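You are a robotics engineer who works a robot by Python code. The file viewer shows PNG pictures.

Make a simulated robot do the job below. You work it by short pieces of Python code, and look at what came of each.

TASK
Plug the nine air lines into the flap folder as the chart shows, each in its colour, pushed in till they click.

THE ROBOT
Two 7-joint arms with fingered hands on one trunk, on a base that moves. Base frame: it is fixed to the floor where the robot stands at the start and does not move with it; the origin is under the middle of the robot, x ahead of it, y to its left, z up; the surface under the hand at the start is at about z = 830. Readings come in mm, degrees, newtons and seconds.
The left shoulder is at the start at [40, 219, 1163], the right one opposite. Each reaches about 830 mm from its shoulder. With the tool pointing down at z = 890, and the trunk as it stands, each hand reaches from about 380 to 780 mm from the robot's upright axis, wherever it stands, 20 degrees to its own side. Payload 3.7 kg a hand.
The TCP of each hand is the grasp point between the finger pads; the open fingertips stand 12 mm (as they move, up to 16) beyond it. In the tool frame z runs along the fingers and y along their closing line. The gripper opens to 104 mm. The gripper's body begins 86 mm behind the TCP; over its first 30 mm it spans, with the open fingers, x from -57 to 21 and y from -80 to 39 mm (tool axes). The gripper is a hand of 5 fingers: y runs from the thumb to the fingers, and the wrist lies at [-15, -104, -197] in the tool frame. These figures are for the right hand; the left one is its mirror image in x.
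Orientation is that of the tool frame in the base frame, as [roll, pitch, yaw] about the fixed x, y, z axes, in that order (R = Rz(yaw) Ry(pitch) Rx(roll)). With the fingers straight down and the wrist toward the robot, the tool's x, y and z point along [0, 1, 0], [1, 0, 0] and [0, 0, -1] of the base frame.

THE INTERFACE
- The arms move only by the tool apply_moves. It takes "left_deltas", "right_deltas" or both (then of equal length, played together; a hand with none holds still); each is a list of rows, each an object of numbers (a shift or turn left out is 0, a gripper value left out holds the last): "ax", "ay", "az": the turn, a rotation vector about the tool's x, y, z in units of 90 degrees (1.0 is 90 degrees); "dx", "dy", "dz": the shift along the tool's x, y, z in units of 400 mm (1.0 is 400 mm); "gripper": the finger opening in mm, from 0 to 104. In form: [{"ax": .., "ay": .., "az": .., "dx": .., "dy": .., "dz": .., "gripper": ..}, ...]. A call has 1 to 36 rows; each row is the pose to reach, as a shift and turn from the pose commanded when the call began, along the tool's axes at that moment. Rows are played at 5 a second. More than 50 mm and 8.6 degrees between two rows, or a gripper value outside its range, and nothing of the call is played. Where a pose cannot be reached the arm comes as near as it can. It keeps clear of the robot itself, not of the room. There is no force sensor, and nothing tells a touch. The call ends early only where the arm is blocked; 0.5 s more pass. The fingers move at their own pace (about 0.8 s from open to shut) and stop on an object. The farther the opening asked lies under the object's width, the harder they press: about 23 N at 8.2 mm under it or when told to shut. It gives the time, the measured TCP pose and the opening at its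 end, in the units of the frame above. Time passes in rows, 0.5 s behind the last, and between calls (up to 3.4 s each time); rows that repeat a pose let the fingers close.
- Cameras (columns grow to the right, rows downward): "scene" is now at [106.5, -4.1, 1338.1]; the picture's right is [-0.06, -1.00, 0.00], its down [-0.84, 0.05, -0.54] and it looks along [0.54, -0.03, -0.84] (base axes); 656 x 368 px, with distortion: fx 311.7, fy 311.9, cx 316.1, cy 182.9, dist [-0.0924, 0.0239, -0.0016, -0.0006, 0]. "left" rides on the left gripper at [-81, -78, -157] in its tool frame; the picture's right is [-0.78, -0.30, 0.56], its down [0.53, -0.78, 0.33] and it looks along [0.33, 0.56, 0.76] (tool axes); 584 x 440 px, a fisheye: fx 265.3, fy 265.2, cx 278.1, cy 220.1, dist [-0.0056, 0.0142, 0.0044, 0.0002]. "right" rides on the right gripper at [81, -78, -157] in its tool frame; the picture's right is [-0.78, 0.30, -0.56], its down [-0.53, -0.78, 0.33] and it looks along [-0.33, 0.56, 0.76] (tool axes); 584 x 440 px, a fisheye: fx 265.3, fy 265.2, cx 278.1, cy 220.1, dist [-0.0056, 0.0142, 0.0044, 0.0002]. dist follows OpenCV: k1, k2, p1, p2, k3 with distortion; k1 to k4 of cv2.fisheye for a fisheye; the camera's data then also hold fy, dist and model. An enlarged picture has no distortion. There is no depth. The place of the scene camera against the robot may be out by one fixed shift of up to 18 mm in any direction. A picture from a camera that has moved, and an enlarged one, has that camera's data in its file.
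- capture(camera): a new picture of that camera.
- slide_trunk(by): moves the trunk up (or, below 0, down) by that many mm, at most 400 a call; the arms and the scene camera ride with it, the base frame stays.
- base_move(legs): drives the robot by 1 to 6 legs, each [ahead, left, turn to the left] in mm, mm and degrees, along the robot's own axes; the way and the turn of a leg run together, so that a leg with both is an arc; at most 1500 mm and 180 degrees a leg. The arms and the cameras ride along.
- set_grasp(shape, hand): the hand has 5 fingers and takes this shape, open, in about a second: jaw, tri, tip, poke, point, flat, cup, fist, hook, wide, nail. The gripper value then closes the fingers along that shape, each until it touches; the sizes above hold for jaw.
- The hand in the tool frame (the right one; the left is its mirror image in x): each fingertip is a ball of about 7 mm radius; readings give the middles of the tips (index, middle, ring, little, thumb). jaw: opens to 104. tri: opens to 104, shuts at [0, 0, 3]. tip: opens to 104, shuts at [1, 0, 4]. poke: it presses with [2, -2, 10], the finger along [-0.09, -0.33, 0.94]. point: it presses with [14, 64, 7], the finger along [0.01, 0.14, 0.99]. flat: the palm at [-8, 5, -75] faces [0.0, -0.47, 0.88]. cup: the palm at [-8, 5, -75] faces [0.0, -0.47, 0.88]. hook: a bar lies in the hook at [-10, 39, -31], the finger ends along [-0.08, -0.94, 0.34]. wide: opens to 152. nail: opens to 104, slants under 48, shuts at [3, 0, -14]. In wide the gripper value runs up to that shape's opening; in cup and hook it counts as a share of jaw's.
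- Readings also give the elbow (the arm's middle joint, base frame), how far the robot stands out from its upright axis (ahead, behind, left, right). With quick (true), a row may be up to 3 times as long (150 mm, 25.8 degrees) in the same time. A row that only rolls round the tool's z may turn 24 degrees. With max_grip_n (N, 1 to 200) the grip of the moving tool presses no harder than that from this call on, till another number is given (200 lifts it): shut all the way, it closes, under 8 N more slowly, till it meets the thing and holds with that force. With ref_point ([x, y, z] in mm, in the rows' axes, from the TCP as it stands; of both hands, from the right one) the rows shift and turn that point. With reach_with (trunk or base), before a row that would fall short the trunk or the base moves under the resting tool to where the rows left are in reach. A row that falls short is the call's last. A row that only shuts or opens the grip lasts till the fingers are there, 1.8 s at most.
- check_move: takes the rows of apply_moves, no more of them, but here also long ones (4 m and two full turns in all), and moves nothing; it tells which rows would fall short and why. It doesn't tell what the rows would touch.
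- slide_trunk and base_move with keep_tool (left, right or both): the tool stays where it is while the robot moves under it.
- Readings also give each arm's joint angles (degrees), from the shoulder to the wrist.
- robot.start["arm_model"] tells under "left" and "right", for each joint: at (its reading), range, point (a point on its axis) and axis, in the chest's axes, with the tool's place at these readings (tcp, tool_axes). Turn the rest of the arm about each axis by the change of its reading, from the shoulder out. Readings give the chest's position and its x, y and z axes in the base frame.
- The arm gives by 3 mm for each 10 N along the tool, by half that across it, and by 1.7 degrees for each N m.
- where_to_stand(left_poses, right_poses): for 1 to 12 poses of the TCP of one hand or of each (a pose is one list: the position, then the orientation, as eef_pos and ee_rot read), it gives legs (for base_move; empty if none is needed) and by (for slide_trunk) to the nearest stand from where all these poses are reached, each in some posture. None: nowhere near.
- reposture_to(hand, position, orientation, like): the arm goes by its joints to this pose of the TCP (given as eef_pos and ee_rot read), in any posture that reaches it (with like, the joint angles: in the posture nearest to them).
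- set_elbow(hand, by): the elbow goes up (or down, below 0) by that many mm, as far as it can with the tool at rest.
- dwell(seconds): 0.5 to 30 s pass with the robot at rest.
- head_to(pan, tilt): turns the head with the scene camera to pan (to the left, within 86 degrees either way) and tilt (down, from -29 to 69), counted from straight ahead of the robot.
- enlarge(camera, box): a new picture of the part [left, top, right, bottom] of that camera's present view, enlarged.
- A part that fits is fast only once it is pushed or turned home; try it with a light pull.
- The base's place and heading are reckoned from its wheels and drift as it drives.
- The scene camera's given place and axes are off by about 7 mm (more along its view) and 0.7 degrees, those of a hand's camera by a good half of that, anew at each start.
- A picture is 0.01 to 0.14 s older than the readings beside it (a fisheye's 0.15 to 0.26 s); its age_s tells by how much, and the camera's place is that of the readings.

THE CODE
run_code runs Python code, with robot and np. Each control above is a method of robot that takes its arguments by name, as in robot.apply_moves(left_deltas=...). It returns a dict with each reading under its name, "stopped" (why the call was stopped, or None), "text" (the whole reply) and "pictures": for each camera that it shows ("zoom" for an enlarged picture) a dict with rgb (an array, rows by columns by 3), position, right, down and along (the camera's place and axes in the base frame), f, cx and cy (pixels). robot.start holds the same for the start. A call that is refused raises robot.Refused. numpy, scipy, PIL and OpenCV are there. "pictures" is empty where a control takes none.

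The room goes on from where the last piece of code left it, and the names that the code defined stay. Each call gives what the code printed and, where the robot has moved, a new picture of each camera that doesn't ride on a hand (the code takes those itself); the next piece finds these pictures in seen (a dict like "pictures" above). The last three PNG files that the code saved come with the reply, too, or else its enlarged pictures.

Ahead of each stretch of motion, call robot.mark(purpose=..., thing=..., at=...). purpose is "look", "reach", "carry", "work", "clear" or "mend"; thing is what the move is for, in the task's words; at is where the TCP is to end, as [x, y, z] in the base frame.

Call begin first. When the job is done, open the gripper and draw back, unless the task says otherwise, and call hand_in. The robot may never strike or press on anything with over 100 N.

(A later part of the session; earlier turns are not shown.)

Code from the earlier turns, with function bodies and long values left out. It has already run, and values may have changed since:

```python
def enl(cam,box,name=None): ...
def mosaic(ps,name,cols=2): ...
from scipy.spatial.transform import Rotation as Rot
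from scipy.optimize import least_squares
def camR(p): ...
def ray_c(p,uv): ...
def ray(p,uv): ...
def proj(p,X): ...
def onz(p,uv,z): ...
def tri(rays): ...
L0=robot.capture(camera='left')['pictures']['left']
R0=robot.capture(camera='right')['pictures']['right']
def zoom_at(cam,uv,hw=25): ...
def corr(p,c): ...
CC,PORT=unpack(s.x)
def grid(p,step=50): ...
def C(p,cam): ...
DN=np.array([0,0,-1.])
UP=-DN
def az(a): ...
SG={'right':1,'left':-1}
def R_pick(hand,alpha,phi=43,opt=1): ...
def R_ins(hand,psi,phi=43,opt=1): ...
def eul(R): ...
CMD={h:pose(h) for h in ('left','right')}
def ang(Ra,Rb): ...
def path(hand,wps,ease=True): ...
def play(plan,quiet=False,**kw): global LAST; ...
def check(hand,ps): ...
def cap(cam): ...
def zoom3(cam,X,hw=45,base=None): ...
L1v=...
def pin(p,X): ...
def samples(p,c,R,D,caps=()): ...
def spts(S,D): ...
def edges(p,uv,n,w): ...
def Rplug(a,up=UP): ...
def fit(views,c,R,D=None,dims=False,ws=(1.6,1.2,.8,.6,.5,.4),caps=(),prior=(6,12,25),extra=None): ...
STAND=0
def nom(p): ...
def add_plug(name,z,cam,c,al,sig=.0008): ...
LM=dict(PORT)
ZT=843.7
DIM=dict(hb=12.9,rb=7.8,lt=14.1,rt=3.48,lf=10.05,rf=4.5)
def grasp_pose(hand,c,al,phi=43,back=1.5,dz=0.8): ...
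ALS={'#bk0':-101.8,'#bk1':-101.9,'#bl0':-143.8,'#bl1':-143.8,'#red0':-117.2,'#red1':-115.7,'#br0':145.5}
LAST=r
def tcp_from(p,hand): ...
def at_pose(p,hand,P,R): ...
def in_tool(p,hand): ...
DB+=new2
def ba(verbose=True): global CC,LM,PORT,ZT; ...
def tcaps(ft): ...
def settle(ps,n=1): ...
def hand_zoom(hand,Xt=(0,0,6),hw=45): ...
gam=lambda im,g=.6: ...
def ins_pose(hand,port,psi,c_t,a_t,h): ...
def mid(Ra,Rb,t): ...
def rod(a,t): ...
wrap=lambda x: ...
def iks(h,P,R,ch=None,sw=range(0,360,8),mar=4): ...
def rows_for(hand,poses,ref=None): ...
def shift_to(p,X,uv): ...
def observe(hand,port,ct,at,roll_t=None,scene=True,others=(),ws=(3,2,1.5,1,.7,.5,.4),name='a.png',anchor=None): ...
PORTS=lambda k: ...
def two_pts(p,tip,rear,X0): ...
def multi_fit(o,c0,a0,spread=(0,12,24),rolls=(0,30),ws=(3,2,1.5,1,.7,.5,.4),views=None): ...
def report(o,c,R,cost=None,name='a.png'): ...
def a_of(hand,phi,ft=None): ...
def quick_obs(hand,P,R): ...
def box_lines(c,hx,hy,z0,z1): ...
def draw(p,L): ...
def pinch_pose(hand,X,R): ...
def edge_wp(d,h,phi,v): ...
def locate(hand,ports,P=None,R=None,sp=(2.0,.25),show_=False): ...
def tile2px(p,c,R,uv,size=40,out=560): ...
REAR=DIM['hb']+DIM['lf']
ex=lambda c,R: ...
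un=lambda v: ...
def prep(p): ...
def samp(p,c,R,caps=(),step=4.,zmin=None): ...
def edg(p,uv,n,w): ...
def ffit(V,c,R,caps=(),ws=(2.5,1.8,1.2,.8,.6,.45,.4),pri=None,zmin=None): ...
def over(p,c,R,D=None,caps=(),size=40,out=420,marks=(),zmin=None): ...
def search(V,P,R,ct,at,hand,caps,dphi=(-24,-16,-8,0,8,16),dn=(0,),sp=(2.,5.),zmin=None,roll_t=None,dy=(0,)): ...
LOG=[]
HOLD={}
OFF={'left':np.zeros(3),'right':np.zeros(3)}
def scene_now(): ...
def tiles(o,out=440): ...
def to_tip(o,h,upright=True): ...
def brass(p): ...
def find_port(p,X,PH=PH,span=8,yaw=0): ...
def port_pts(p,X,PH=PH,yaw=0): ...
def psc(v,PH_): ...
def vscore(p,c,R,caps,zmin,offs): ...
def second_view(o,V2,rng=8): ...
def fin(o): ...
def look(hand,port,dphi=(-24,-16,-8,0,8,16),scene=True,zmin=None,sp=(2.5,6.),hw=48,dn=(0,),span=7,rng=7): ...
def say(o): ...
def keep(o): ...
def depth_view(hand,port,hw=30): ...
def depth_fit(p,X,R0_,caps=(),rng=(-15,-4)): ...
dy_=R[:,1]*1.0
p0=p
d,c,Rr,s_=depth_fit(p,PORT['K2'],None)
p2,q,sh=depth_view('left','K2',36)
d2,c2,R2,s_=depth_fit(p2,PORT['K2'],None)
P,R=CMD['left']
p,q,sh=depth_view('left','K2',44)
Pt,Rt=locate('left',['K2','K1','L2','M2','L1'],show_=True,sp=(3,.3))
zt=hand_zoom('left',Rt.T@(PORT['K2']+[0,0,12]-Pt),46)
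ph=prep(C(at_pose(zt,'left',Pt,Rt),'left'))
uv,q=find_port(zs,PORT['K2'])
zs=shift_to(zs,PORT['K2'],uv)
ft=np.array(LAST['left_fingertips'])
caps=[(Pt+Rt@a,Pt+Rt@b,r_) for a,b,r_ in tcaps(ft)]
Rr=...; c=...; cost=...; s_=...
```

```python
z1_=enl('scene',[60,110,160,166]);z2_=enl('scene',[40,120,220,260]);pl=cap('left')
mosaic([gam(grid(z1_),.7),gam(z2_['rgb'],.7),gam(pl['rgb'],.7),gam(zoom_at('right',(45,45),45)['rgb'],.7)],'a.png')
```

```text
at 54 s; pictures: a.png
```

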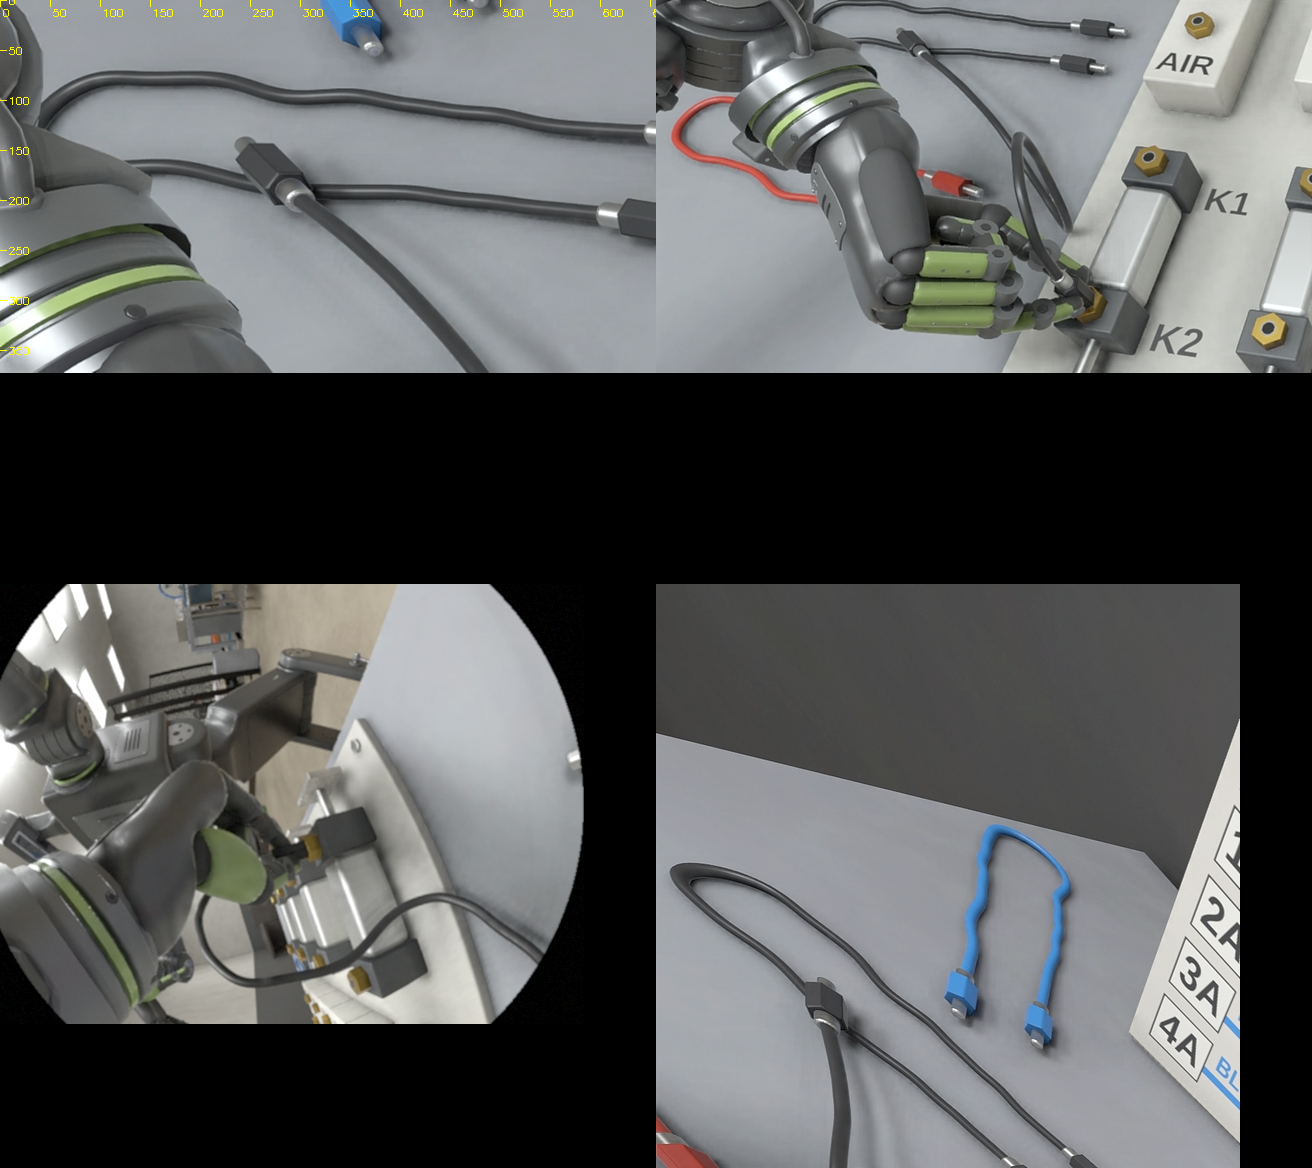

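```python
zr_=zoom_at('right',(45,45),45);ps_=prep(C(z1_,'scene'));pr_=prep(C(zr_,'right'))
Xr,e=tri([(ps_['position'],ray(ps_,(297,199))),(pr_['position'],ray(pr_,(171,439)))]);Xt,e2=tri([(ps_['position'],ray(ps_,(243,145))),(pr_['position'],ray(pr_,(168,399)))]);print(Xr,Xt,e,e2,np.linalg.norm(Xt-Xr))
a=un(Xt-Xr);c,Rr,s_,cost=max([ffit([ps_,pr_],Xr+a*REAR,Rplug(a)@rod(np.array([1.,0,0]),np.radians(ro)),ws=(2,1.5,1,.7,.5,.4)) for ro in (0,20,40)],key=lambda x:x[2])
print(c,eul(Rr),cost)
tube=onz(ps_,[(150,167),(230,181),(330,191),(400,191),(500,205)],ZT-3.7);print(tube)
mosaic([over(v,c,Rr,out=500) for v in (ps_,pr_)],'a.png')
al=eul(Rr)[2];q0=np.array(LAST['left_joint angles'])
def best_sol(h,P,R,q0,ch=None,zmin=985):
    sol=[s for s in iks(h,P,R,ch) if s[1][2]>zmin];txt=''
    for br in(-1,1):
        ss=[s for s in sol if np.sign(s[0][5])==br]
        if ss: s=min(ss,key=lambda s:np.linalg.norm((s[0]-q0)[:4]));txt+=f' | {len(ss)} {s[0].round()} {s[1].round()}'
    return txt
print('A',best_sol('left',c,R_pick('left',al),q0));print('B',best_sol('left',c,R_pick('left',al,45,-1),q0))
for psi in (-130,-115,-100,-85,-70,-55):
    print(psi,'B',best_sol('left',PORT['2B']+[0,0,15],R_ins('left',psi,45,-1),q0))
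    print(psi,'A',best_sol('left',PORT['2B']+[0,0,15],R_ins('left',psi,45,1),q0))
```

```text
[581.14 421.84 840.12] [608.72 449.9  839.17] [np.float64(1.755823573065016), np.float64(1.7558235730649376)] [np.float64(0.8880134890625365), np.float64(0.8880134890625861)] 39.36058471119474
[594.96 435.53 841.74] [35.22  2.26 45.86] [(26, 70), (24, 50)]
[[610.86 491.59 826.46]
 [602.09 459.45 826.46]
 [594.96 420.9  826.46]
 [593.45 395.09 826.46]
 [584.43 356.44 826.46]]
A  | 5 [  56.   25.  -54.   54.    3. -106.  165.] [ 289.  341. 1008.] | 14 [  82.   27. -117.   54. -123.   93.    7.] [ 326.  349. 1114.]
B  | 14 [  85.   64. -116.   87.   15.  -19.   27.] [ 192.  498. 1143.] | 9 [  48.   64.  -64.   87. -145.   27.  167.] [ 159.  498. 1068.]
-130 B  | 8 [  85.   26. -108.   77.  148.  -31.  -13.] [ 332.  340. 1133.] | 5 [  85.   26. -108.   77.  -32.   31.  167.] [ 332.  340. 1133.]
-130 A 
-115 B  | 9 [  88.   30. -112.   90.  114.  -12.   29.] [ 324.  362. 1146.] | 9 [  88.   30. -112.   90.  -66.   12. -151.] [ 324.  362. 1146.]
-115 A 
-100 B  | 8 [  84.   33. -108.  101.   38.  -22.  110.] [ 315.  375. 1128.] | 8 [  84.   33. -108.  101. -142.   22.  -70.] [ 315.  375. 1128.]
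-100 A 
-85 B  | 8 [  86.   30. -111.  108.   18.  -40.  141.] [ 323.  362. 1135.] | 5 [  79.   32. -102.  108. -160.   42.  -49.] [ 313.  371. 1105.]
-85 A  | 11 [  85.    8. -110.   45.  157.  -85. -166.] [ 356.  243. 1133.] | 15 [  85.    8. -110.   45.  -23.   85.   14.] [ 356.  243. 1133.]
-70 B  | 7 [  87.   24. -113.  112.   16.  -60.  156.] [ 336.  332. 1140.]
-70 A  | 9 [  86.   18. -106.   64.  153.  -65. -153.] [ 346.  300. 1135.] | 13 [  86.   18. -106.   64.  -27.   65.   27.] [ 346.  300. 1135.]
-55 B  | 8 [  81.   18. -107.  111.   17.  -80.  161.] [ 343.  300. 1111.] | 6 [  87.   16. -114.  111. -160.   78.  -13.] [ 350.  289. 1141.]
-55 A  | 8 [  88.   24. -109.   79.  153.  -44. -143.] [ 336.  334. 1149.] | 12 [  88.   24. -109.   79.  -27.   44.   37.] [ 336.  334. 1149.]
at 54 s; pictures: a.png
```

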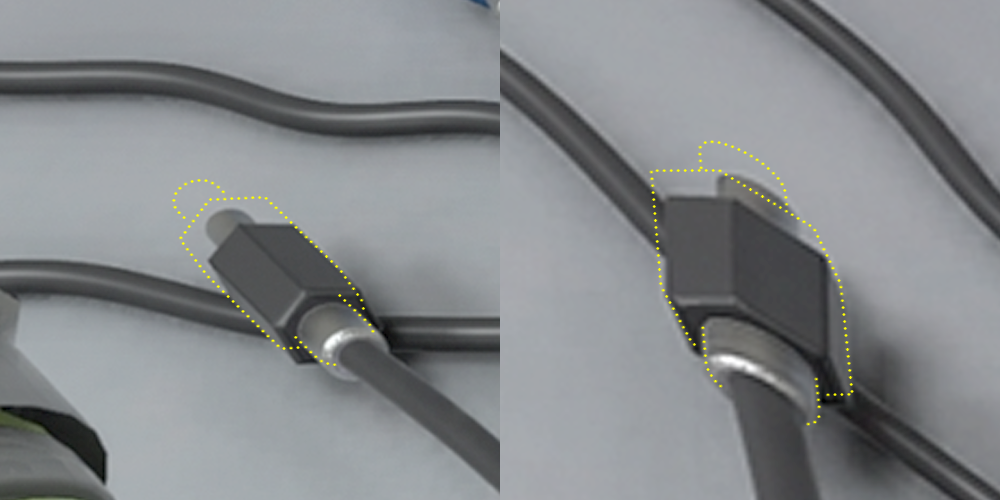

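```python
P,R=CMD['left']
robot.mark(purpose='clear',thing='black air line at K2',at=list(P-az(-92)*55+[0,0,15]))
r=play({'left':[(P-[0,0,2],R,26),(P-[0,0,2],R,26),(P-[0,0,2],R,26)]})
def locate(hand,ports,P=None,R=None,sp=(2.5,.25),show_=False,qmin=.3):
    if P is None: P,R=CMD[hand]
    b=C(at_pose(L0 if hand=='left' else R0,hand,P,R),hand);ob=[]
    for k in ports:
        z=zoom_at(hand,proj(b,PORTS(k)),42);p=prep(C(at_pose(z,hand,P,R),hand));uv,q=find_port(p,PORTS(k),span=6)
        if show_: print(k,(uv-pin(p,PORTS(k)[None])[0]).round(1),round(q,2))
        if q>qmin: ob.append((k,ray_c(z,uv)[0],z))
    def f(x):
        R2=Rot.from_rotvec(np.radians(x[3:])).as_matrix()@R;q=C(at_pose(b,hand,P+x[:3],R2),hand);Rc=camR(q);r=[]
        for k,d,_ in ob:
            e=(PORTS(k)-q['position'])@Rc;r.append((e/np.linalg.norm(e)-d)/.0008)
        return np.r_[np.concatenate(r),x[:3]/sp[0],x[3:]/sp[1]]
    s=least_squares(f,np.zeros(6),loss='soft_l1',f_scale=2.);locate.ob=ob
    print('hand pose from',[k for k,_,_ in ob],s.x,'max res %.1f'%np.abs(s.fun[:-6]).max())
    return P+s.x[:3],Rot.from_rotvec(np.radians(s.x[3:])).as_matrix()@R
Pt,Rt=locate('left',['K2','K1','L2','M2','L1'],show_=True,sp=(3,.3))
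for k,d,z in locate.ob: DB.append((k,'left',nom(locate.ob[0][2]),d,.0007,0))
zt=hand_zoom('left',Rt.T@(PORT['K2']+[0,0,14]-Pt),48);ph=prep(C(at_pose(zt,'left',Pt,Rt),'left'))
ft=np.array(LAST['left_fingertips']);caps=[(Pt+Rt@a,Pt+Rt@b,r_) for a,b,r_ in tcaps(ft)]
c,Rr,s_,cost=max([ffit([ph],PORT['K2']+[0,0,12.5],Rplug(DN,az(ro)),caps,ws=(1.5,1,.7,.5,.4,.4,.4),zmin=PORT['K2'][2]-1.5) for ro in (0,15,30,45)],key=lambda x:x[2])
print(c-PORT['K2'],Rr[:,0],cost,Rt.T@(c-Pt),'depth err',(c-PORT['K2']-[0,0,12.4])@un(c-ph['position']))
mosaic([over(ph,c,Rr,out=700,size=30,marks=[PORT['K2']],zmin=PORT['K2'][2]-1.5,caps=caps)],'a.png',1)
```

```text
left t 55.9 pos [323.7 217.8 900.3] err [-1.49  1.49 -0.3 ] rot err 0.48 gap 28.2 q [  91.   63. -116.   97.  -35.   86.   -2.] elbow [199.4, 494.6, 1159.1] chest z 1164.6
K2 [7.8 8.2] 0.39
K1 [ 9.3 -2.5] 0.74
L2 [6.  6.4] 0.1
M2 [  5.8 -27.8] 0.09
L1 [8.3 1.2] 0.42
hand pose from ['K2', 'K1', 'L1'] [-0.4   1.92  1.06 -0.05 -0.3  -0.12] max res 0.2
[ 0.03 -0.95 12.68] [-0.07 -0.1  -0.99] [(131, 165)] [-0.88 -1.62  6.26] depth err 0.776166509750241
at 56 s; pictures: scene, a.png
```

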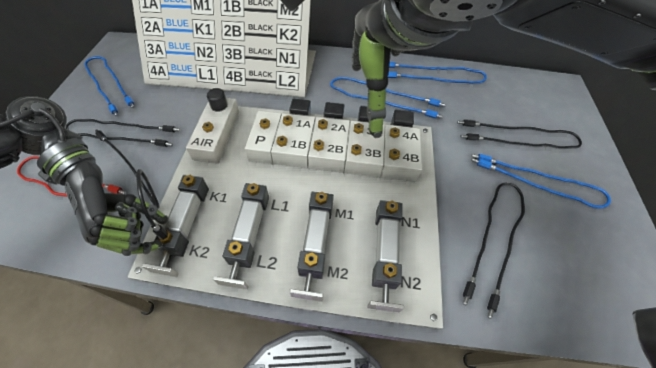

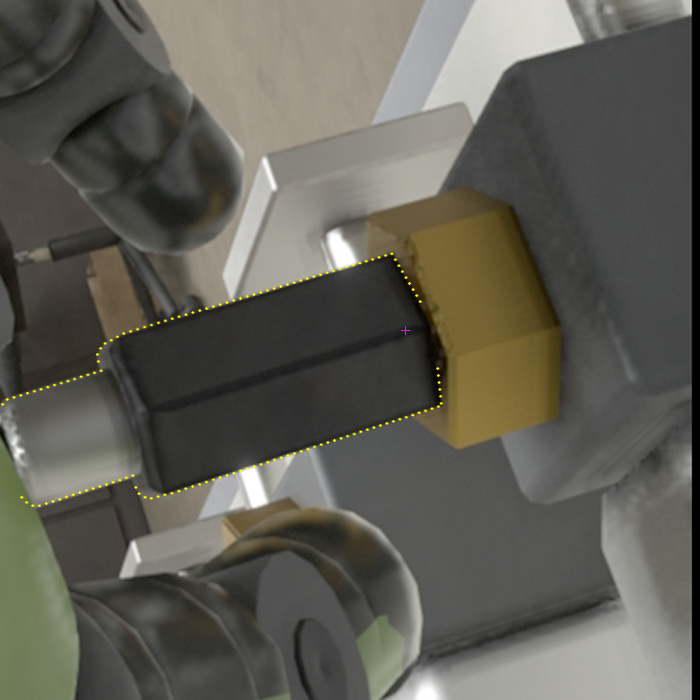

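```python
def parts(D):
    t=np.linspace(0,2*np.pi,24,endpoint=False);h=np.radians(np.arange(6)*60.)
    ring=lambda r,s,t=t:np.c_[np.full(len(t),s),r*np.cos(t),r*np.sin(t)]
    hb=D['hb'];ch=D.get('ch',.8)
    return [np.vstack([ring(D['rt'],hb),ring(D['rt'],hb+D['lt']-1.2),ring(D['rt']-1.3,hb+D['lt'])]),
            np.vstack([ring(D['rb'],hb,h),ring(D['rb'],-hb+ch,h),ring(D['rb']-ch,-hb,h)]),
            np.vstack([ring(D['rf'],-hb),ring(D['rf'],-hb-D['lf']+.5),ring(D['rf']-.5,-hb-D['lf'])])]
ro_=np.degrees(np.arctan2(Rr[1,2],Rr[0,2]));D0=dict(DIM,ch=1.0)
ex=lambda c_,R_:np.r_[(c_-PORT['K2'])[:2]/.3,R_[:2,0]/.004]
c5,R5,D5=fit([ph],PORT['K2']+[0,0,12.5],Rplug(DN,az(ro_)),D0,dims=True,ws=(.8,.6,.5,.4,.4),caps=caps,extra=ex) if 0 else (None,None,None)
def fit_dims(views,poses,D,free,ws=(.8,.6,.4,.35)):
    keys=list(D)
    for w in ws:
        M=[]
        for p,(c,R,caps_,zmin,ex) in zip(views,poses):
            S=samples(p,c,R,D,caps_);X=spts(S,D)@R.T+c
            if zmin is not None: S=S[(X[:,2]>zmin)&(S[:,0]>0)]
            uv=pin(p,spts(S,D)@R.T+c);ppm=p['f']/((c-p['position'])@p['R'][:,2]);tg,wt=edges(p,uv,S[:,4:6],max(2,w*ppm));M.append((S,tg,wt*S[:,6]**.5))
        n=len(views)
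        def un_(x): return {k:D[k]+x[6*n+i] for i,k in enumerate(keys)},[(poses[i][0]+x[6*i:6*i+3],poses[i][1]@Rot.from_rotvec(np.radians(x[6*i+3:6*i+6])).as_matrix()) for i in range(n)]
        def f(x):
            DD,PP_=un_(x);r=[x[6*n:]/1.]
            for p,(S,tg,wt),(cc,RR),po in zip(views,M,PP_,poses):
                e=((pin(p,spts(S,DD)@RR.T+cc)-tg)*S[:,4:6]).sum(1);r+=[wt*np.sign(e)*np.sqrt(2*np.log1p((e/1.2)**2))*.5,po[4](cc,RR)]
            return np.concatenate(r)
        s=least_squares(f,np.zeros(6*n+len(keys)),max_nfev=15);D,PP_=un_(s.x);poses=[(a,b)+po[2:] for (a,b),po in zip(PP_,poses)]
    return D,poses
flat=lambda c_,R_:np.array([(c_[2]-ZT)/.3,R_[2,0]/.01,R_[2,1]/.05])
views=[ph];poses=[(PORT['K2']+[0,0,12.5],Rplug(DN,az(ro_)),caps,PORT['K2'][2]-1.5,ex)]
vv=ba.V;key=[k for k in vv if k[0]=='left' and abs(k[1][2]-1074)<1][0]
for z,k in [(L1v['red0'],'#red0'),(L1v['blueL'],'#bl0'),(L1v['blueL'],'#bl1'),(L1v['blackL1'],'#bk0')]:
    views.append(prep(corr(z,CC['left']+vv[key])));poses.append((LM[k].copy(),Rplug(az(ALS[k])),(),None,flat))
D5,po=fit_dims(views,poses,D0,None);print({k:round(float(v),2) for k,v in D5.items()},po[0][0]-PORT['K2'])
DIM=D5;PS_=parts(DIM);HB_,RB_,LT_,RT_,LF_,RF_=[DIM[k] for k in('hb','rb','lt','rt','lf','rf')];TIPL=HB_+LT_;REAR=HB_+LF_
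c,Rr,s_,cost=ffit([ph],po[0][0],po[0][1],caps,ws=(1,.7,.5,.4,.4,.4,.4,.4),zmin=PORT['K2'][2]-1.5);print(c-PORT['K2'],Rr[:,0],cost)
mosaic([over(v,p_[0],p_[1],out=450,size=30,zmin=p_[3],caps=p_[2]) for v,p_ in zip(views,po)],'a.png',3)
```

```text
{'hb': 12.89, 'rb': 7.72, 'lt': 14.0, 'rt': 3.48, 'lf': 9.9, 'rf': 4.59, 'ch': 0.88} [ 0.44 -0.13 12.06]
[ 0.51  0.25 12.12] [-0.01  0.03 -1.  ] [(145, 176)]
at 56 s; pictures: a.png
```

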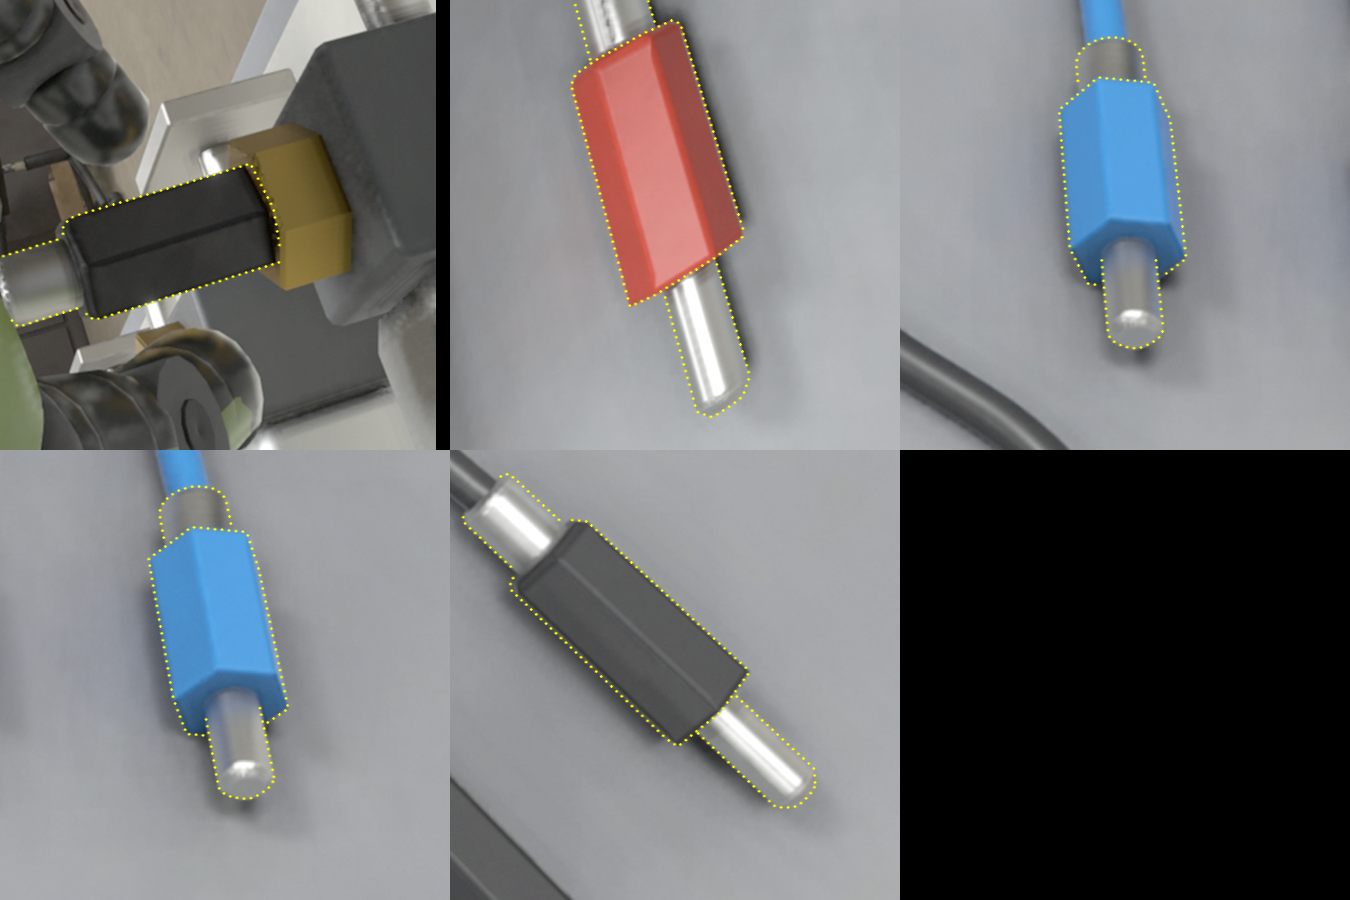

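```python
ZTAB=ZT-6.7
res_=[]
for zr in np.arange(830,848,2.):
    Xr=onz(ps_,(297,199),zr);Xt=onz(ps_,(243,146),ZTAB+4.5);a=un(Xt-Xr)
    for ro in (0,20,40):
        pri=lambda c_,R_:np.array([(min((c_+R_[:,0]*(TIPL-1.2))[2]-3.5,(c_+R_[:,0]*HB_)[2]-7)-ZTAB)/.5])
        res_.append(ffit([ps_,pr_],Xr+a*REAR,Rplug(a)@rod(np.array([1.,0,0]),np.radians(ro)),ws=(2,1.5,1,.7,.5,.4),pri=pri))
c,Rr,s_,cost=max(res_,key=lambda x:x[2]);print(c,eul(Rr),cost);cb,Rb=c,Rr
tl=[over(v,c,Rr,out=400) for v in (ps_,pr_)]
al=eul(Rr)[2];Pg,Rg=grasp_pose('left',c,al,phi=38)
P,R=CMD['left'];f_=az(-92)
wl=[(P-f_*22+[0,0,4],R,26,15),(P-f_*65+[0,0,22],R,26,35),(np.array([440,365,935.]),mid(R,Rg,.5),26),(Pg+[0,0,48],Rg,26),(Pg+[0,0,26],Rg,26,11)]
pl_=settle(path('left',wl));t1=check('left',pl_)
Rpark=R_pick('right',100);pr2=path('right',[(np.array([470,-330,985.]),Rpark,60)]);t2=check('right',pr2);print(len(pl_),t1,len(pr2),t2)
mosaic(tl,'a.png')
```

```text
[599.37 439.31 832.02] [39.15  6.13 45.27] [(59, 67), (15, 46)]
19 every row is in reach
left  6 every row is in reach
right
at 56 s; pictures: scene, a.png
```

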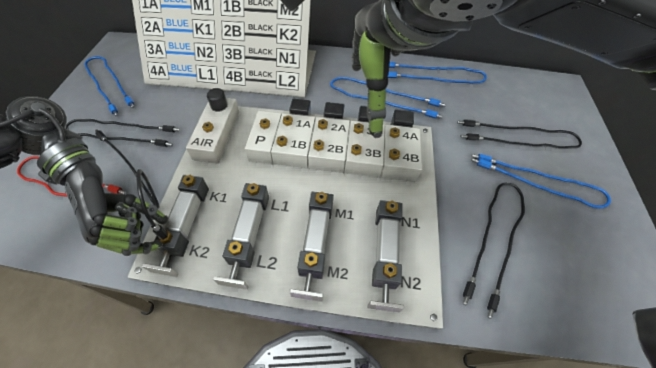

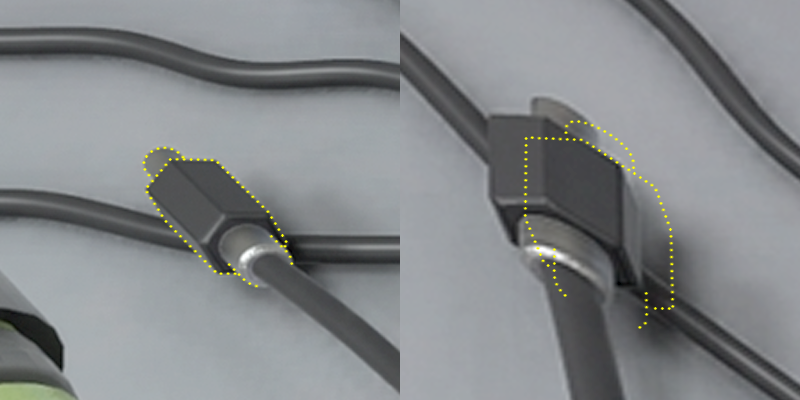

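```python
robot.mark(purpose='reach',thing='black air line, second plug',at=list(Pg))
r=play({'left':pl_,'right':pr2})
SCN=nom(cap('scene'))
pl=cap('left');pr=cap('right')
mosaic([gam(pl['rgb'],.7),gam(pr['rgb'],.7),gam(hand_zoom('left',Rg.T@(cb-CMD['left'][0]),45)['rgb']),gam(enl('scene',[60,130,280,290])['rgb'],.7)],'a.png')
```

```text
left t 60.7 pos [595.8 439.2 861.3] err [-0.63  1.86 -0.04] rot err 0.27 gap 28.2 q [  90.   27. -128.   56. -110.   90.    3.] elbow [328.2, 354.0, 1150.7] chest z 1163.9
right t 60.7 pos [ 469.6 -329.   986.6] err [-0.4  1.   1.6] rot err 0.55 gap 60.4 q [ 57.  82. -61.  95. 129. -49.  -2.] elbow [98.2, -532.5, 1141.9] chest z 1163.9
at 61 s; pictures: scene, a.png
```

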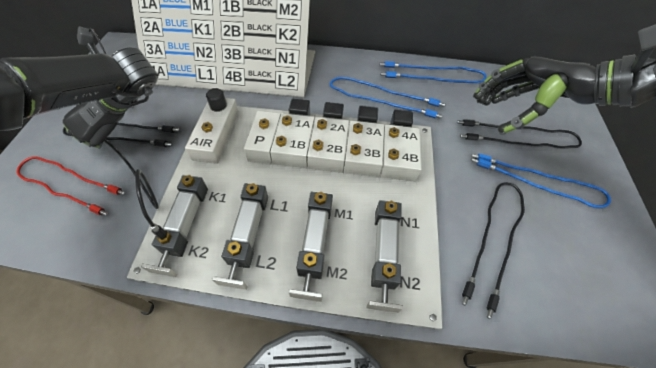

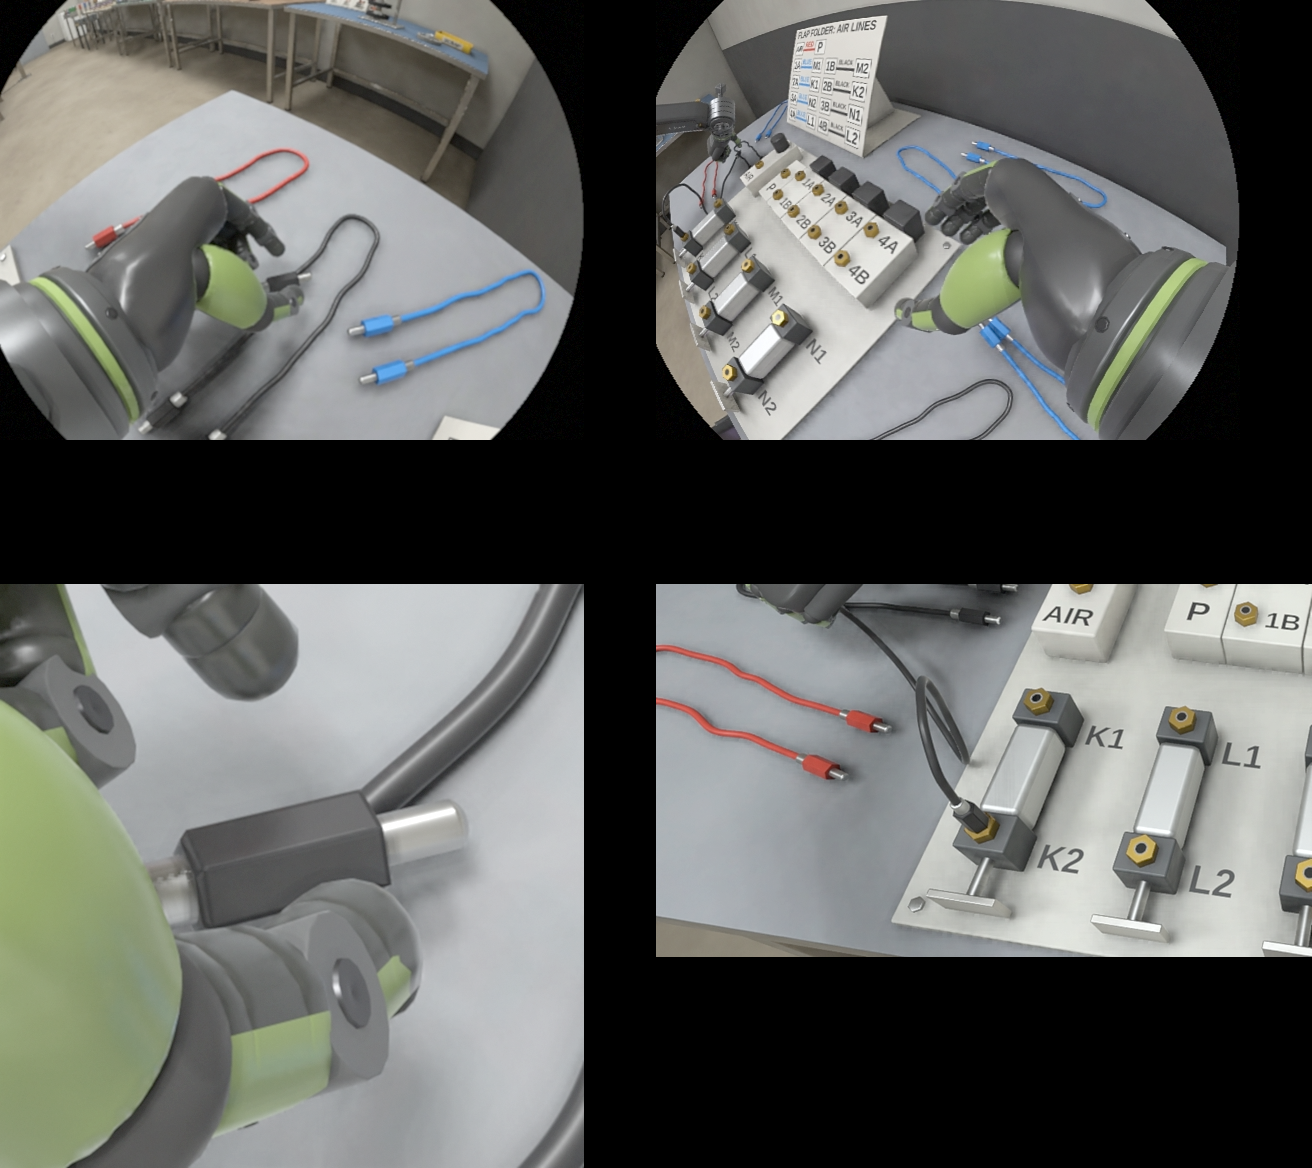

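```python
def add_ports(cam,ports,base=None,qmin=.45,span=9):
    b=base or cap(cam);n=0;out={}
    for k in ports:
        z=zoom_at(cam,proj(C(b,cam),PORTS(k)),50 if cam=='scene' else 42);p=prep(C(z,cam));uv,q=find_port(p,PORTS(k),span=span);out[k]=round(q,2)
        if q>qmin: DB.append((k,cam,nom(b),ray_c(z,uv)[0],.0005,STAND));n+=1
    print(cam,out)
add_ports('right',['AIR','P','1A','2A','2B','3A','4A','4B','K1','L1','L2','M1','M2','N1','N2'],pr)
for k in ['#bl0','#bl1']: add_plug(k,zoom3('left',LM[k],42,pl),'left',LM[k],ALS[k])
ba();ZTAB=ZT-6.7
def view_corr(p,cam):
    key=(cam,tuple(np.round(p['position'],1)),tuple(np.round(p['along'],3)),STAND);return corr(p,CC[cam]+ba.V.get(key,0))
zt=hand_zoom('left',Rg.T@(cb-CMD['left'][0]),45);ph=prep(view_corr(zt,'left'));ps_=prep(C(z1_,'scene'))
Pt,Rt=tcp_from(corr(zt,ba.V[('left',tuple(np.round(zt['position'],1)),tuple(np.round(zt['along'],3)),0)]),'left');print('true-cmd',Pt-CMD['left'][0],ang(Rt,CMD['left'][1]))
ft=np.array(LAST['left_fingertips']);caps=[(Pt+Rt@a,Pt+Rt@b,r_) for a,b,r_ in tcaps(ft)]
c,Rr,s_,cost=max([ffit([ph],cb+d_,Rb@rod(np.array([1.,0,0]),np.radians(ro)),caps,ws=(3,2.5,2,1.5,1,.7,.5,.4)) for ro in (0,20,40) for d_ in (np.zeros(3),np.array([0,0,3.]))],key=lambda x:x[2]);print(c,eul(Rr),cost)
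c,Rr,s_,cost=ffit([ph,ps_],c,Rr,(),ws=(1.5,1,.7,.5,.4));print(c,eul(Rr),cost,'tip z',(c+Rr[:,0]*TIPL)[2],ZTAB)
mosaic([over(ph,c,Rr,out=560,caps=caps),over(ps_,c,Rr,out=560)],'a.png')
```

```text
right {'AIR': 0.93, 'P': 0.92, '1A': 0.95, '2A': 0.93, '2B': 0.91, '3A': 0.86, '4A': 0.77, '4B': 0.8, 'K1': 0.91, 'L1': 0.85, 'L2': 0.86, 'M1': 0.79, 'M2': 0.93, 'N1': 0.7, 'N2': 0.81}
#bl0 left [686.22 440.53 830.15] -143.6 [(225, 287)]
#bl1 left [710.79 406.98 830.15] -143.9 [(231, 286)]
{'scene': array([ 14.06, -11.08,   7.6 ,   0.19,  -0.02,   0.14]), 'left': array([-1.28, -1.02, -5.43,  0.08, -0.06,  0.33]), 'right': array([ 3.59,  4.31,  2.28, -0.25,  0.02, -0.37])}
zport 884.6 zplug 830.1 sd [1.58 1.46 1.87 0.18 0.19 0.19 0.81 0.77 0.85 0.12 0.1  0.1  1.52 1.2  1.32 0.13 0.13 0.15 0.83 0.94]
rms 0.2680188145691029 [('M2', 'right', np.float64(0.9)), ('2B', 'right', np.float64(0.7)), ('4B', 'left', np.float64(0.5)), ('AIR', 'right', np.float64(0.5))] {0: array([0., 0., 0.])}
[[ 0.06 -0.05  0.04  0.02 -0.    0.02]
 [-0.01 -0.15  0.21 -0.02 -0.06  0.01]
 [ 0.99  0.92 -0.07 -0.05  0.03 -0.07]
 [-0.8   0.44  0.6  -0.08 -0.13  0.07]
 [ 0.3  -0.69 -0.77  0.13  0.14  0.03]
 [ 0.1   0.05 -0.12 -0.    0.03  0.03]
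 [ 0.11 -0.05 -0.09  0.    0.02  0.  ]
 [ 0.22 -0.04 -0.23  0.04 -0.01 -0.06]
 [-0.43 -0.32  0.41 -0.03 -0.02 -0.05]
 [-0.16  0.25 -0.21 -0.04 -0.    0.03]]
true-cmd [-0.58 -0.66  2.34] 0.2716791188762174
[597.09 437.78 834.31] [38.49  5.47 45.16] [(120, 181)]
[597.12 437.7  834.43] [38.13  5.61 45.28] [(134, 222), (59, 67)] tip z 831.8033463645445 823.4398531838854
at 61 s; pictures: a.png
```

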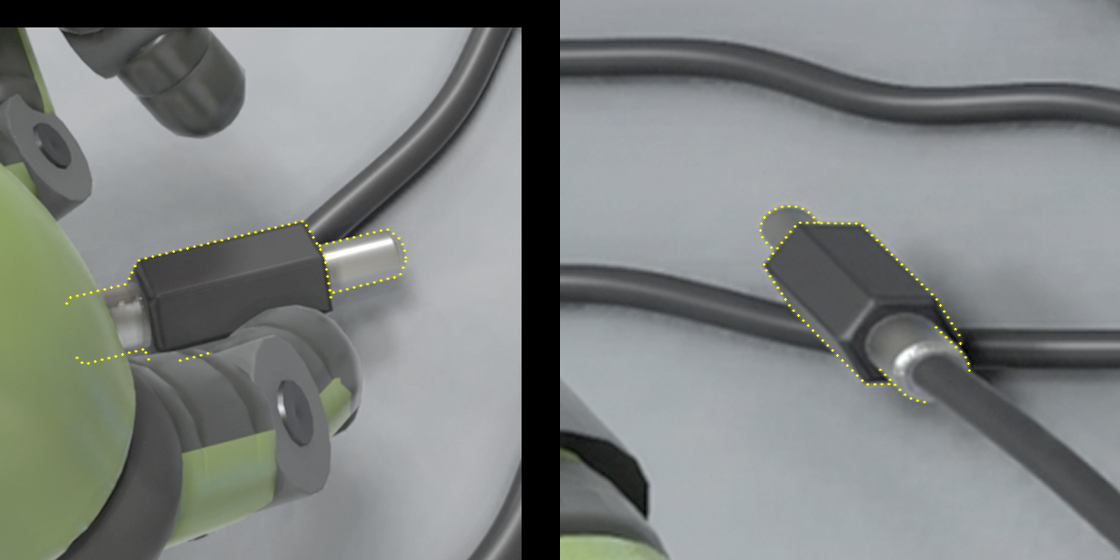

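```python
OFF['left']=np.array([-.5,.3,1.2]);BALL=np.array([0,-1.2,3.3])
cb,Rb=c,Rr
Pg,Rg=grasp_pose('left',cb,45.2,phi=39,back=2.0,dz=0.2);Pg=Pg-OFF['left']
robot.mark(purpose='reach',thing='black air line, second plug',at=list(Pg))
ps=path('left',[(Pg+[0,0,8],Rg,26,10),(Pg,Rg,26,4)]);ps+=[ps[-1],(Pg,Rg,0),(Pg,Rg,0)]
r=play({'left':ps})
def in_hand(hand,ct,at,dphi=(-8,0,8),sp=(3,6)):
    ft=np.array(LAST[hand+'_fingertips']);pt=prep(in_tool(hand_zoom(hand,(0,0,6),45),hand))
    c,Rr,s_,cost=search([pt],np.zeros(3),np.eye(3),ct,at,hand,tcaps(ft),dphi=dphi,sp=sp)
    print('in hand',c,Rr[:,0],'phi %.1f'%np.degrees(np.arctan2(Rr[2,0],SG[hand]*Rr[0,0])),cost,'tips',ft[[0,4]].ravel(),'gap',LAST[hand+'_finger_gap'])
    return c,Rr[:,0].copy(),over(pt,c,Rr,caps=tcaps(ft),out=560,size=36,marks=ft[[0,4]])
at0=Rg.T@Rb[:,0];ct,at,im=in_hand('left',BALL+at0*2,at0);mosaic([im],'a.png',1)
```

```text
left t 63.5 pos [593.2 435.4 836.2] err [-0.7   0.05  0.2 ] rot err 0.22 gap 8.1 q [  85.   27. -124.   54. -115.   90.    5.] elbow [327.2, 348.1, 1128.7] chest z 1163.5
in hand [-0.43  0.28  7.15] [-0.87  0.04  0.49] phi 29.3 [(41, 195)] tips [ -2.1   6.4   3.1   2.7 -14.7   2.2] gap 8.1
at 63 s; pictures: scene, a.png
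```

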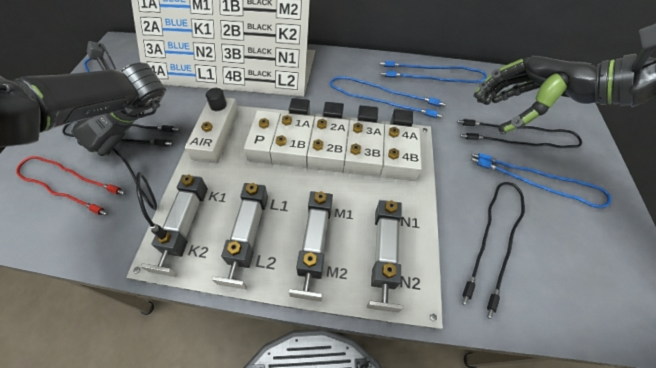

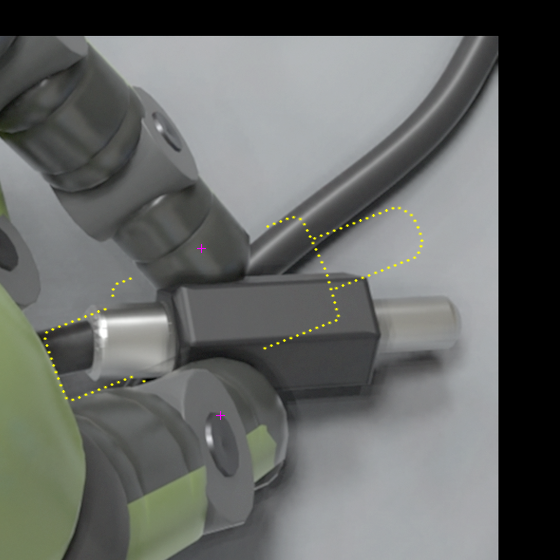

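```python
ft=np.array(LAST['left_fingertips']);pt=prep(in_tool(hand_zoom('left',(-4,0,10),45),'left'));res_=[]
up_t=Rg.T@UP
for s_ in (6,9,12):
  for yw in (-20,-12,-4):
    a=rod(up_t,np.radians(yw))@at0;c0=ft[[0,4]].mean(0)+a*s_
    for ro in (0,30): res_.append(ffit([pt],c0,Rplug(a,up_t)@rod(np.array([1.,0,0]),np.radians(ro)),tcaps(ft),ws=(3,2.5,1.5,1,.7,.5,.4)))
c,Rr,s_,cost=max(res_,key=lambda x:x[2]);Pt=CMD['left'][0]+OFF['left'];print(c,Rr[:,0],cost,'world',Pt+Rg@c,eul(Rg@Rr))
mosaic([over(pt,c,Rr,caps=tcaps(ft),out=600,size=36,marks=ft[[0,4]]),gam(zoom3('right',cb,42)['rgb'])],'a.png',2)
```

```text
[-2.94 -4.79  9.89] [-0.64 -0.13  0.75] [(137, 172)] world [602.79 438.31 831.37] [ 4.21 10.44 37.55]
at 63 s; pictures: a.png
```

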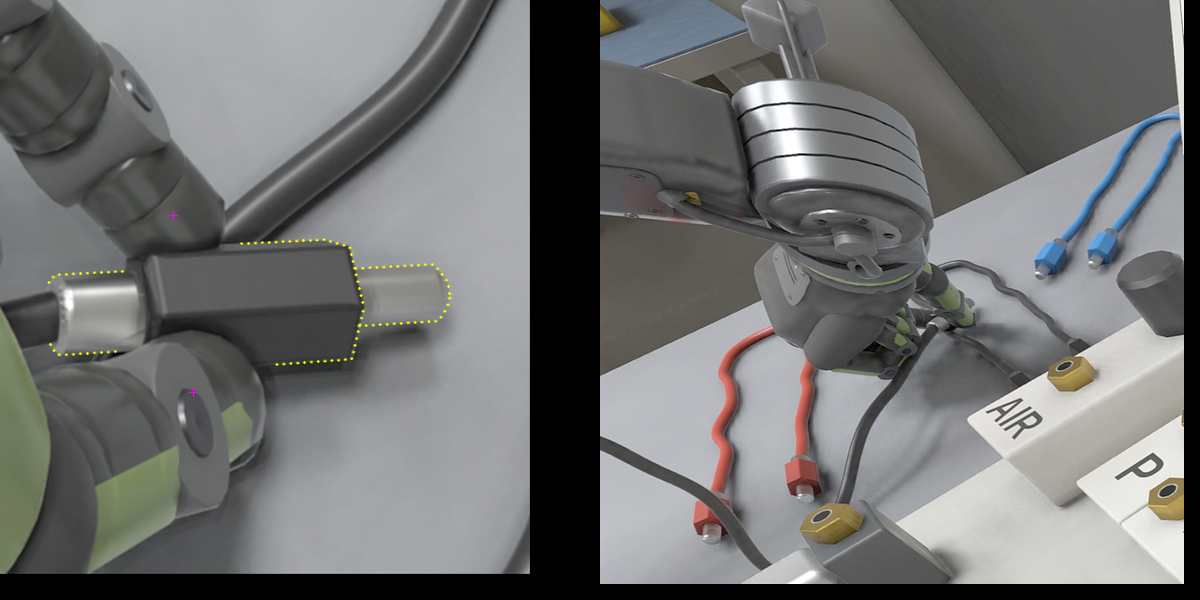

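```python
HOLD['left']=(c.copy(),Rr[:,0].copy())
OBSV={}
def set_observer(cam):
    OBSV[cam]=cap(cam)
set_observer('right');set_observer('scene')
def look(hand,port,dphi=(-24,-16,-8,0,8,16),second='scene',zmin=None,sp=(2.5,6.),hw=48,dn=(0,),span=7,rng=7):
    P,R=CMD[hand];P=P+OFF[hand];ft=np.array(LAST[hand+'_fingertips']);X=PORTS(port);ct,at=HOLD[hand];c0=P+R@ct
    if second: zs=zoom_at(second,proj(C(OBSV[second],second),X*.4+c0*.6),50 if second=='scene' else 36)
    zt=hand_zoom(hand,R.T@(X*.55+c0*.45-P),hw)
    ph=prep(C(at_pose(zt,hand,P,R),hand));uv,q=find_port(ph,X,span=span);sh=np.zeros(3)
    if q>.25: ph2=shift_to(ph,X,uv);sh=ph2['position']-ph['position'];ph=ph2
    P=P+sh;V=[ph];q2=0
    caps=[(P+R@a,P+R@b,r_) for a,b,r_ in tcaps(ft)]
    c,Rr,s_,cost=search(V[:1],P,R,ct,at,hand,caps,dphi=dphi,sp=sp,zmin=zmin,dn=dn)
    o=dict(V=V,P=P,R=R,X=X,caps=caps,c=c,Rr=Rr,cost=cost,sh=sh,ft=ft,t=LAST['time'],c1=c,R1=Rr,zmin=zmin,hand=hand,port=port,raw=zt,k=0,s2=0);LOG.append(o)
    if second:
        p=prep(C(zs,second));uv,q2=find_port(p,X,span=span+2)
        if q2>.25: p=shift_to(p,X,uv)
        o2=dict(o);second_view(o2,p,rng)
        if q2>.25 and o2['s2']>.4: o.update(o2)
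        else: o['V']=[ph,p];o['s2']=-o2['s2']
    o['q']=(q,q2);return fin(o)
def phi_of(hand,a): return np.degrees(np.arctan2(a[2],SG[hand]*a[0]))
def land(o,phi0,h=-3.5,T=1.6,Tc=3.5):
    hand=o['hand'];rate=np.clip((o['phi']-phi0)/Tc,-3.5,3.5);rate*=.5 if rate>0 else 1
    m=o['ft'][[0,4]].mean(0);Q=rod(np.array([0,1.,0]),np.radians(-SG[hand]*rate*T));o2=dict(o);o2['at']=Q@o['at'];o2['ct']=m+Q@(o['ct']-m)
    Pa,Ra=to_tip(o2,max(4,min(7,o['tip'][2])));Pb,_=to_tip(o2,h);keep(o2)
    ps=path(hand,[(Pa,Ra,0,9)]);ps+=[(Pa*.7+Pb*.3,Ra,0),(Pa*.35+Pb*.65,Ra,0),(Pb,Ra,0)]
    print('creep %.1f deg/s'%rate);return play({hand:settle(ps)})
def ok_fit(o): return o['cost'][0][0]>.4*o['cost'][0][1] and np.linalg.norm(o['tip'][:2])<22 and o['q'][0]>.25
def hover_path(hand,port,psi,via,h=11):
    Ph,Rh=ins_pose(hand,port,psi,*HOLD[hand],h);Ph=Ph-OFF[hand];P,R=CMD[hand]
    wps=[(np.array(p_,float),mid(R,Rh,t_),0) for p_,t_ in via]+[(Ph+[0,0,26],Rh,0),(Ph+[0,0,6],Rh,0,11),(Ph,Rh,0,5)]
    return settle(path(hand,wps))
P,R=CMD['left'];robot.mark(purpose='carry',thing='black air line, second plug to 2B',at=list(PORT['2B']+[0,0,20]))
CM0=CMD['left'];CMD['left']=(P+[-8,-8,45],R)
ps=hover_path('left','2B',-70,[((565,350,970),.25),((535,190,1010),.6),((510,30,985),.9)]);CMD['left']=CM0
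lift=path('left',[(P+[0,0,12],R,0,12),(P+[-8,-8,45],R,0,33)])
t=check('left',lift+ps);print(len(ps),t)
if 'every row' in t:
    r=play({'left':lift});ct,at,im=in_hand('left',*HOLD['left'],sp=(2,6));s_=(ct-np.array(LAST['left_fingertips'])[[0,4]].mean(0))@at;print('pinch behind centre',s_)
    tl=[im]
    if s_<10 and LAST['left_finger_gap']>4:
        HOLD['left']=(ct,at);phi0=phi_of('left',at)
        ps=hover_path('left','2B',-70,[((565,350,970),.25),((535,190,1010),.6),((510,30,985),.9)])
        r=play({'left':ps});o1=look('left','2B',second='right');say(o1)
        if ok_fit(o1) and abs(o1['phi']-43)<16:
            land(o1,phi0);o2=look('left','2B',dphi=(-8,0,8),second='right',zmin=PORT['2B'][2]);say(o2);tl=tiles(o1,560)+tiles(o2,560)
        else: tl=tiles(o1,560)
    mosaic(tl,'a.png')
```

```text
18 every row is in reach
left 
left t 64.5 pos [584.3 428.  879.5] err [-1.6   0.65 -1.5 ] rot err 0.26 gap 7.1 q [  91.   31. -123.   64. -114.   95.    6.] elbow [321.3, 369.7, 1157.8] chest z 1163.5
in hand [-0.78 -5.34 10.17] [-0.56 -0.23  0.79] phi 54.7 [(85, 170)] tips [ -2.1   5.8   3.    5.4 -13.9   2.3] gap 7.1
pinch behind centre 7.638365020585422
left t 68.9 pos [496.  -39.9 929.6] err [-0.04  1.91 -1.39] rot err 0.27 gap 0.1 q [  87.   13. -105.   53.  -22.   80.   38.] elbow [352.5, 270.6, 1142.2] chest z 1164.8
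t 68.9 tip-port [-3.1  4.5 10.7] (1 view [-3.1  4.5 10.7] k 0 s2 -0.37 ) tilt 0.6 phi 54.2 ct [-3.7 -5.   7.4] ay -0.22 [(60, 121)] port q [0.7  0.85] shift [-1.3  0.7 -1. ] tips [ -4.6 -12.   -2.8   6.7   6.3  -2.6]
creep -0.1 deg/s
left t 70.0 pos [497.7 -45.6 914.8] err [-1.13  0.54 -1.99] rot err 0.32 gap 0.1 q [  85.   11. -105.   50.  -22.   81.   36.] elbow [355.5, 263.5, 1132.8] chest z 1164.8
t 70.0 tip-port [ 0.1 -5.9 -0.3] (1 view [ 0.1 -5.9 -0.3] k 0 s2 -0.21 ) tilt 10.7 phi 63.9 ct [-3.4 -5.1  6.7] ay -0.15 [(23, 95)] port q [0.73 0.83] shift [-1.2 -0.4  1.1] tips [ -4.6 -12.   -2.8   5.9   6.4  -2.6]
at 70 s; pictures: scene, a.png
```

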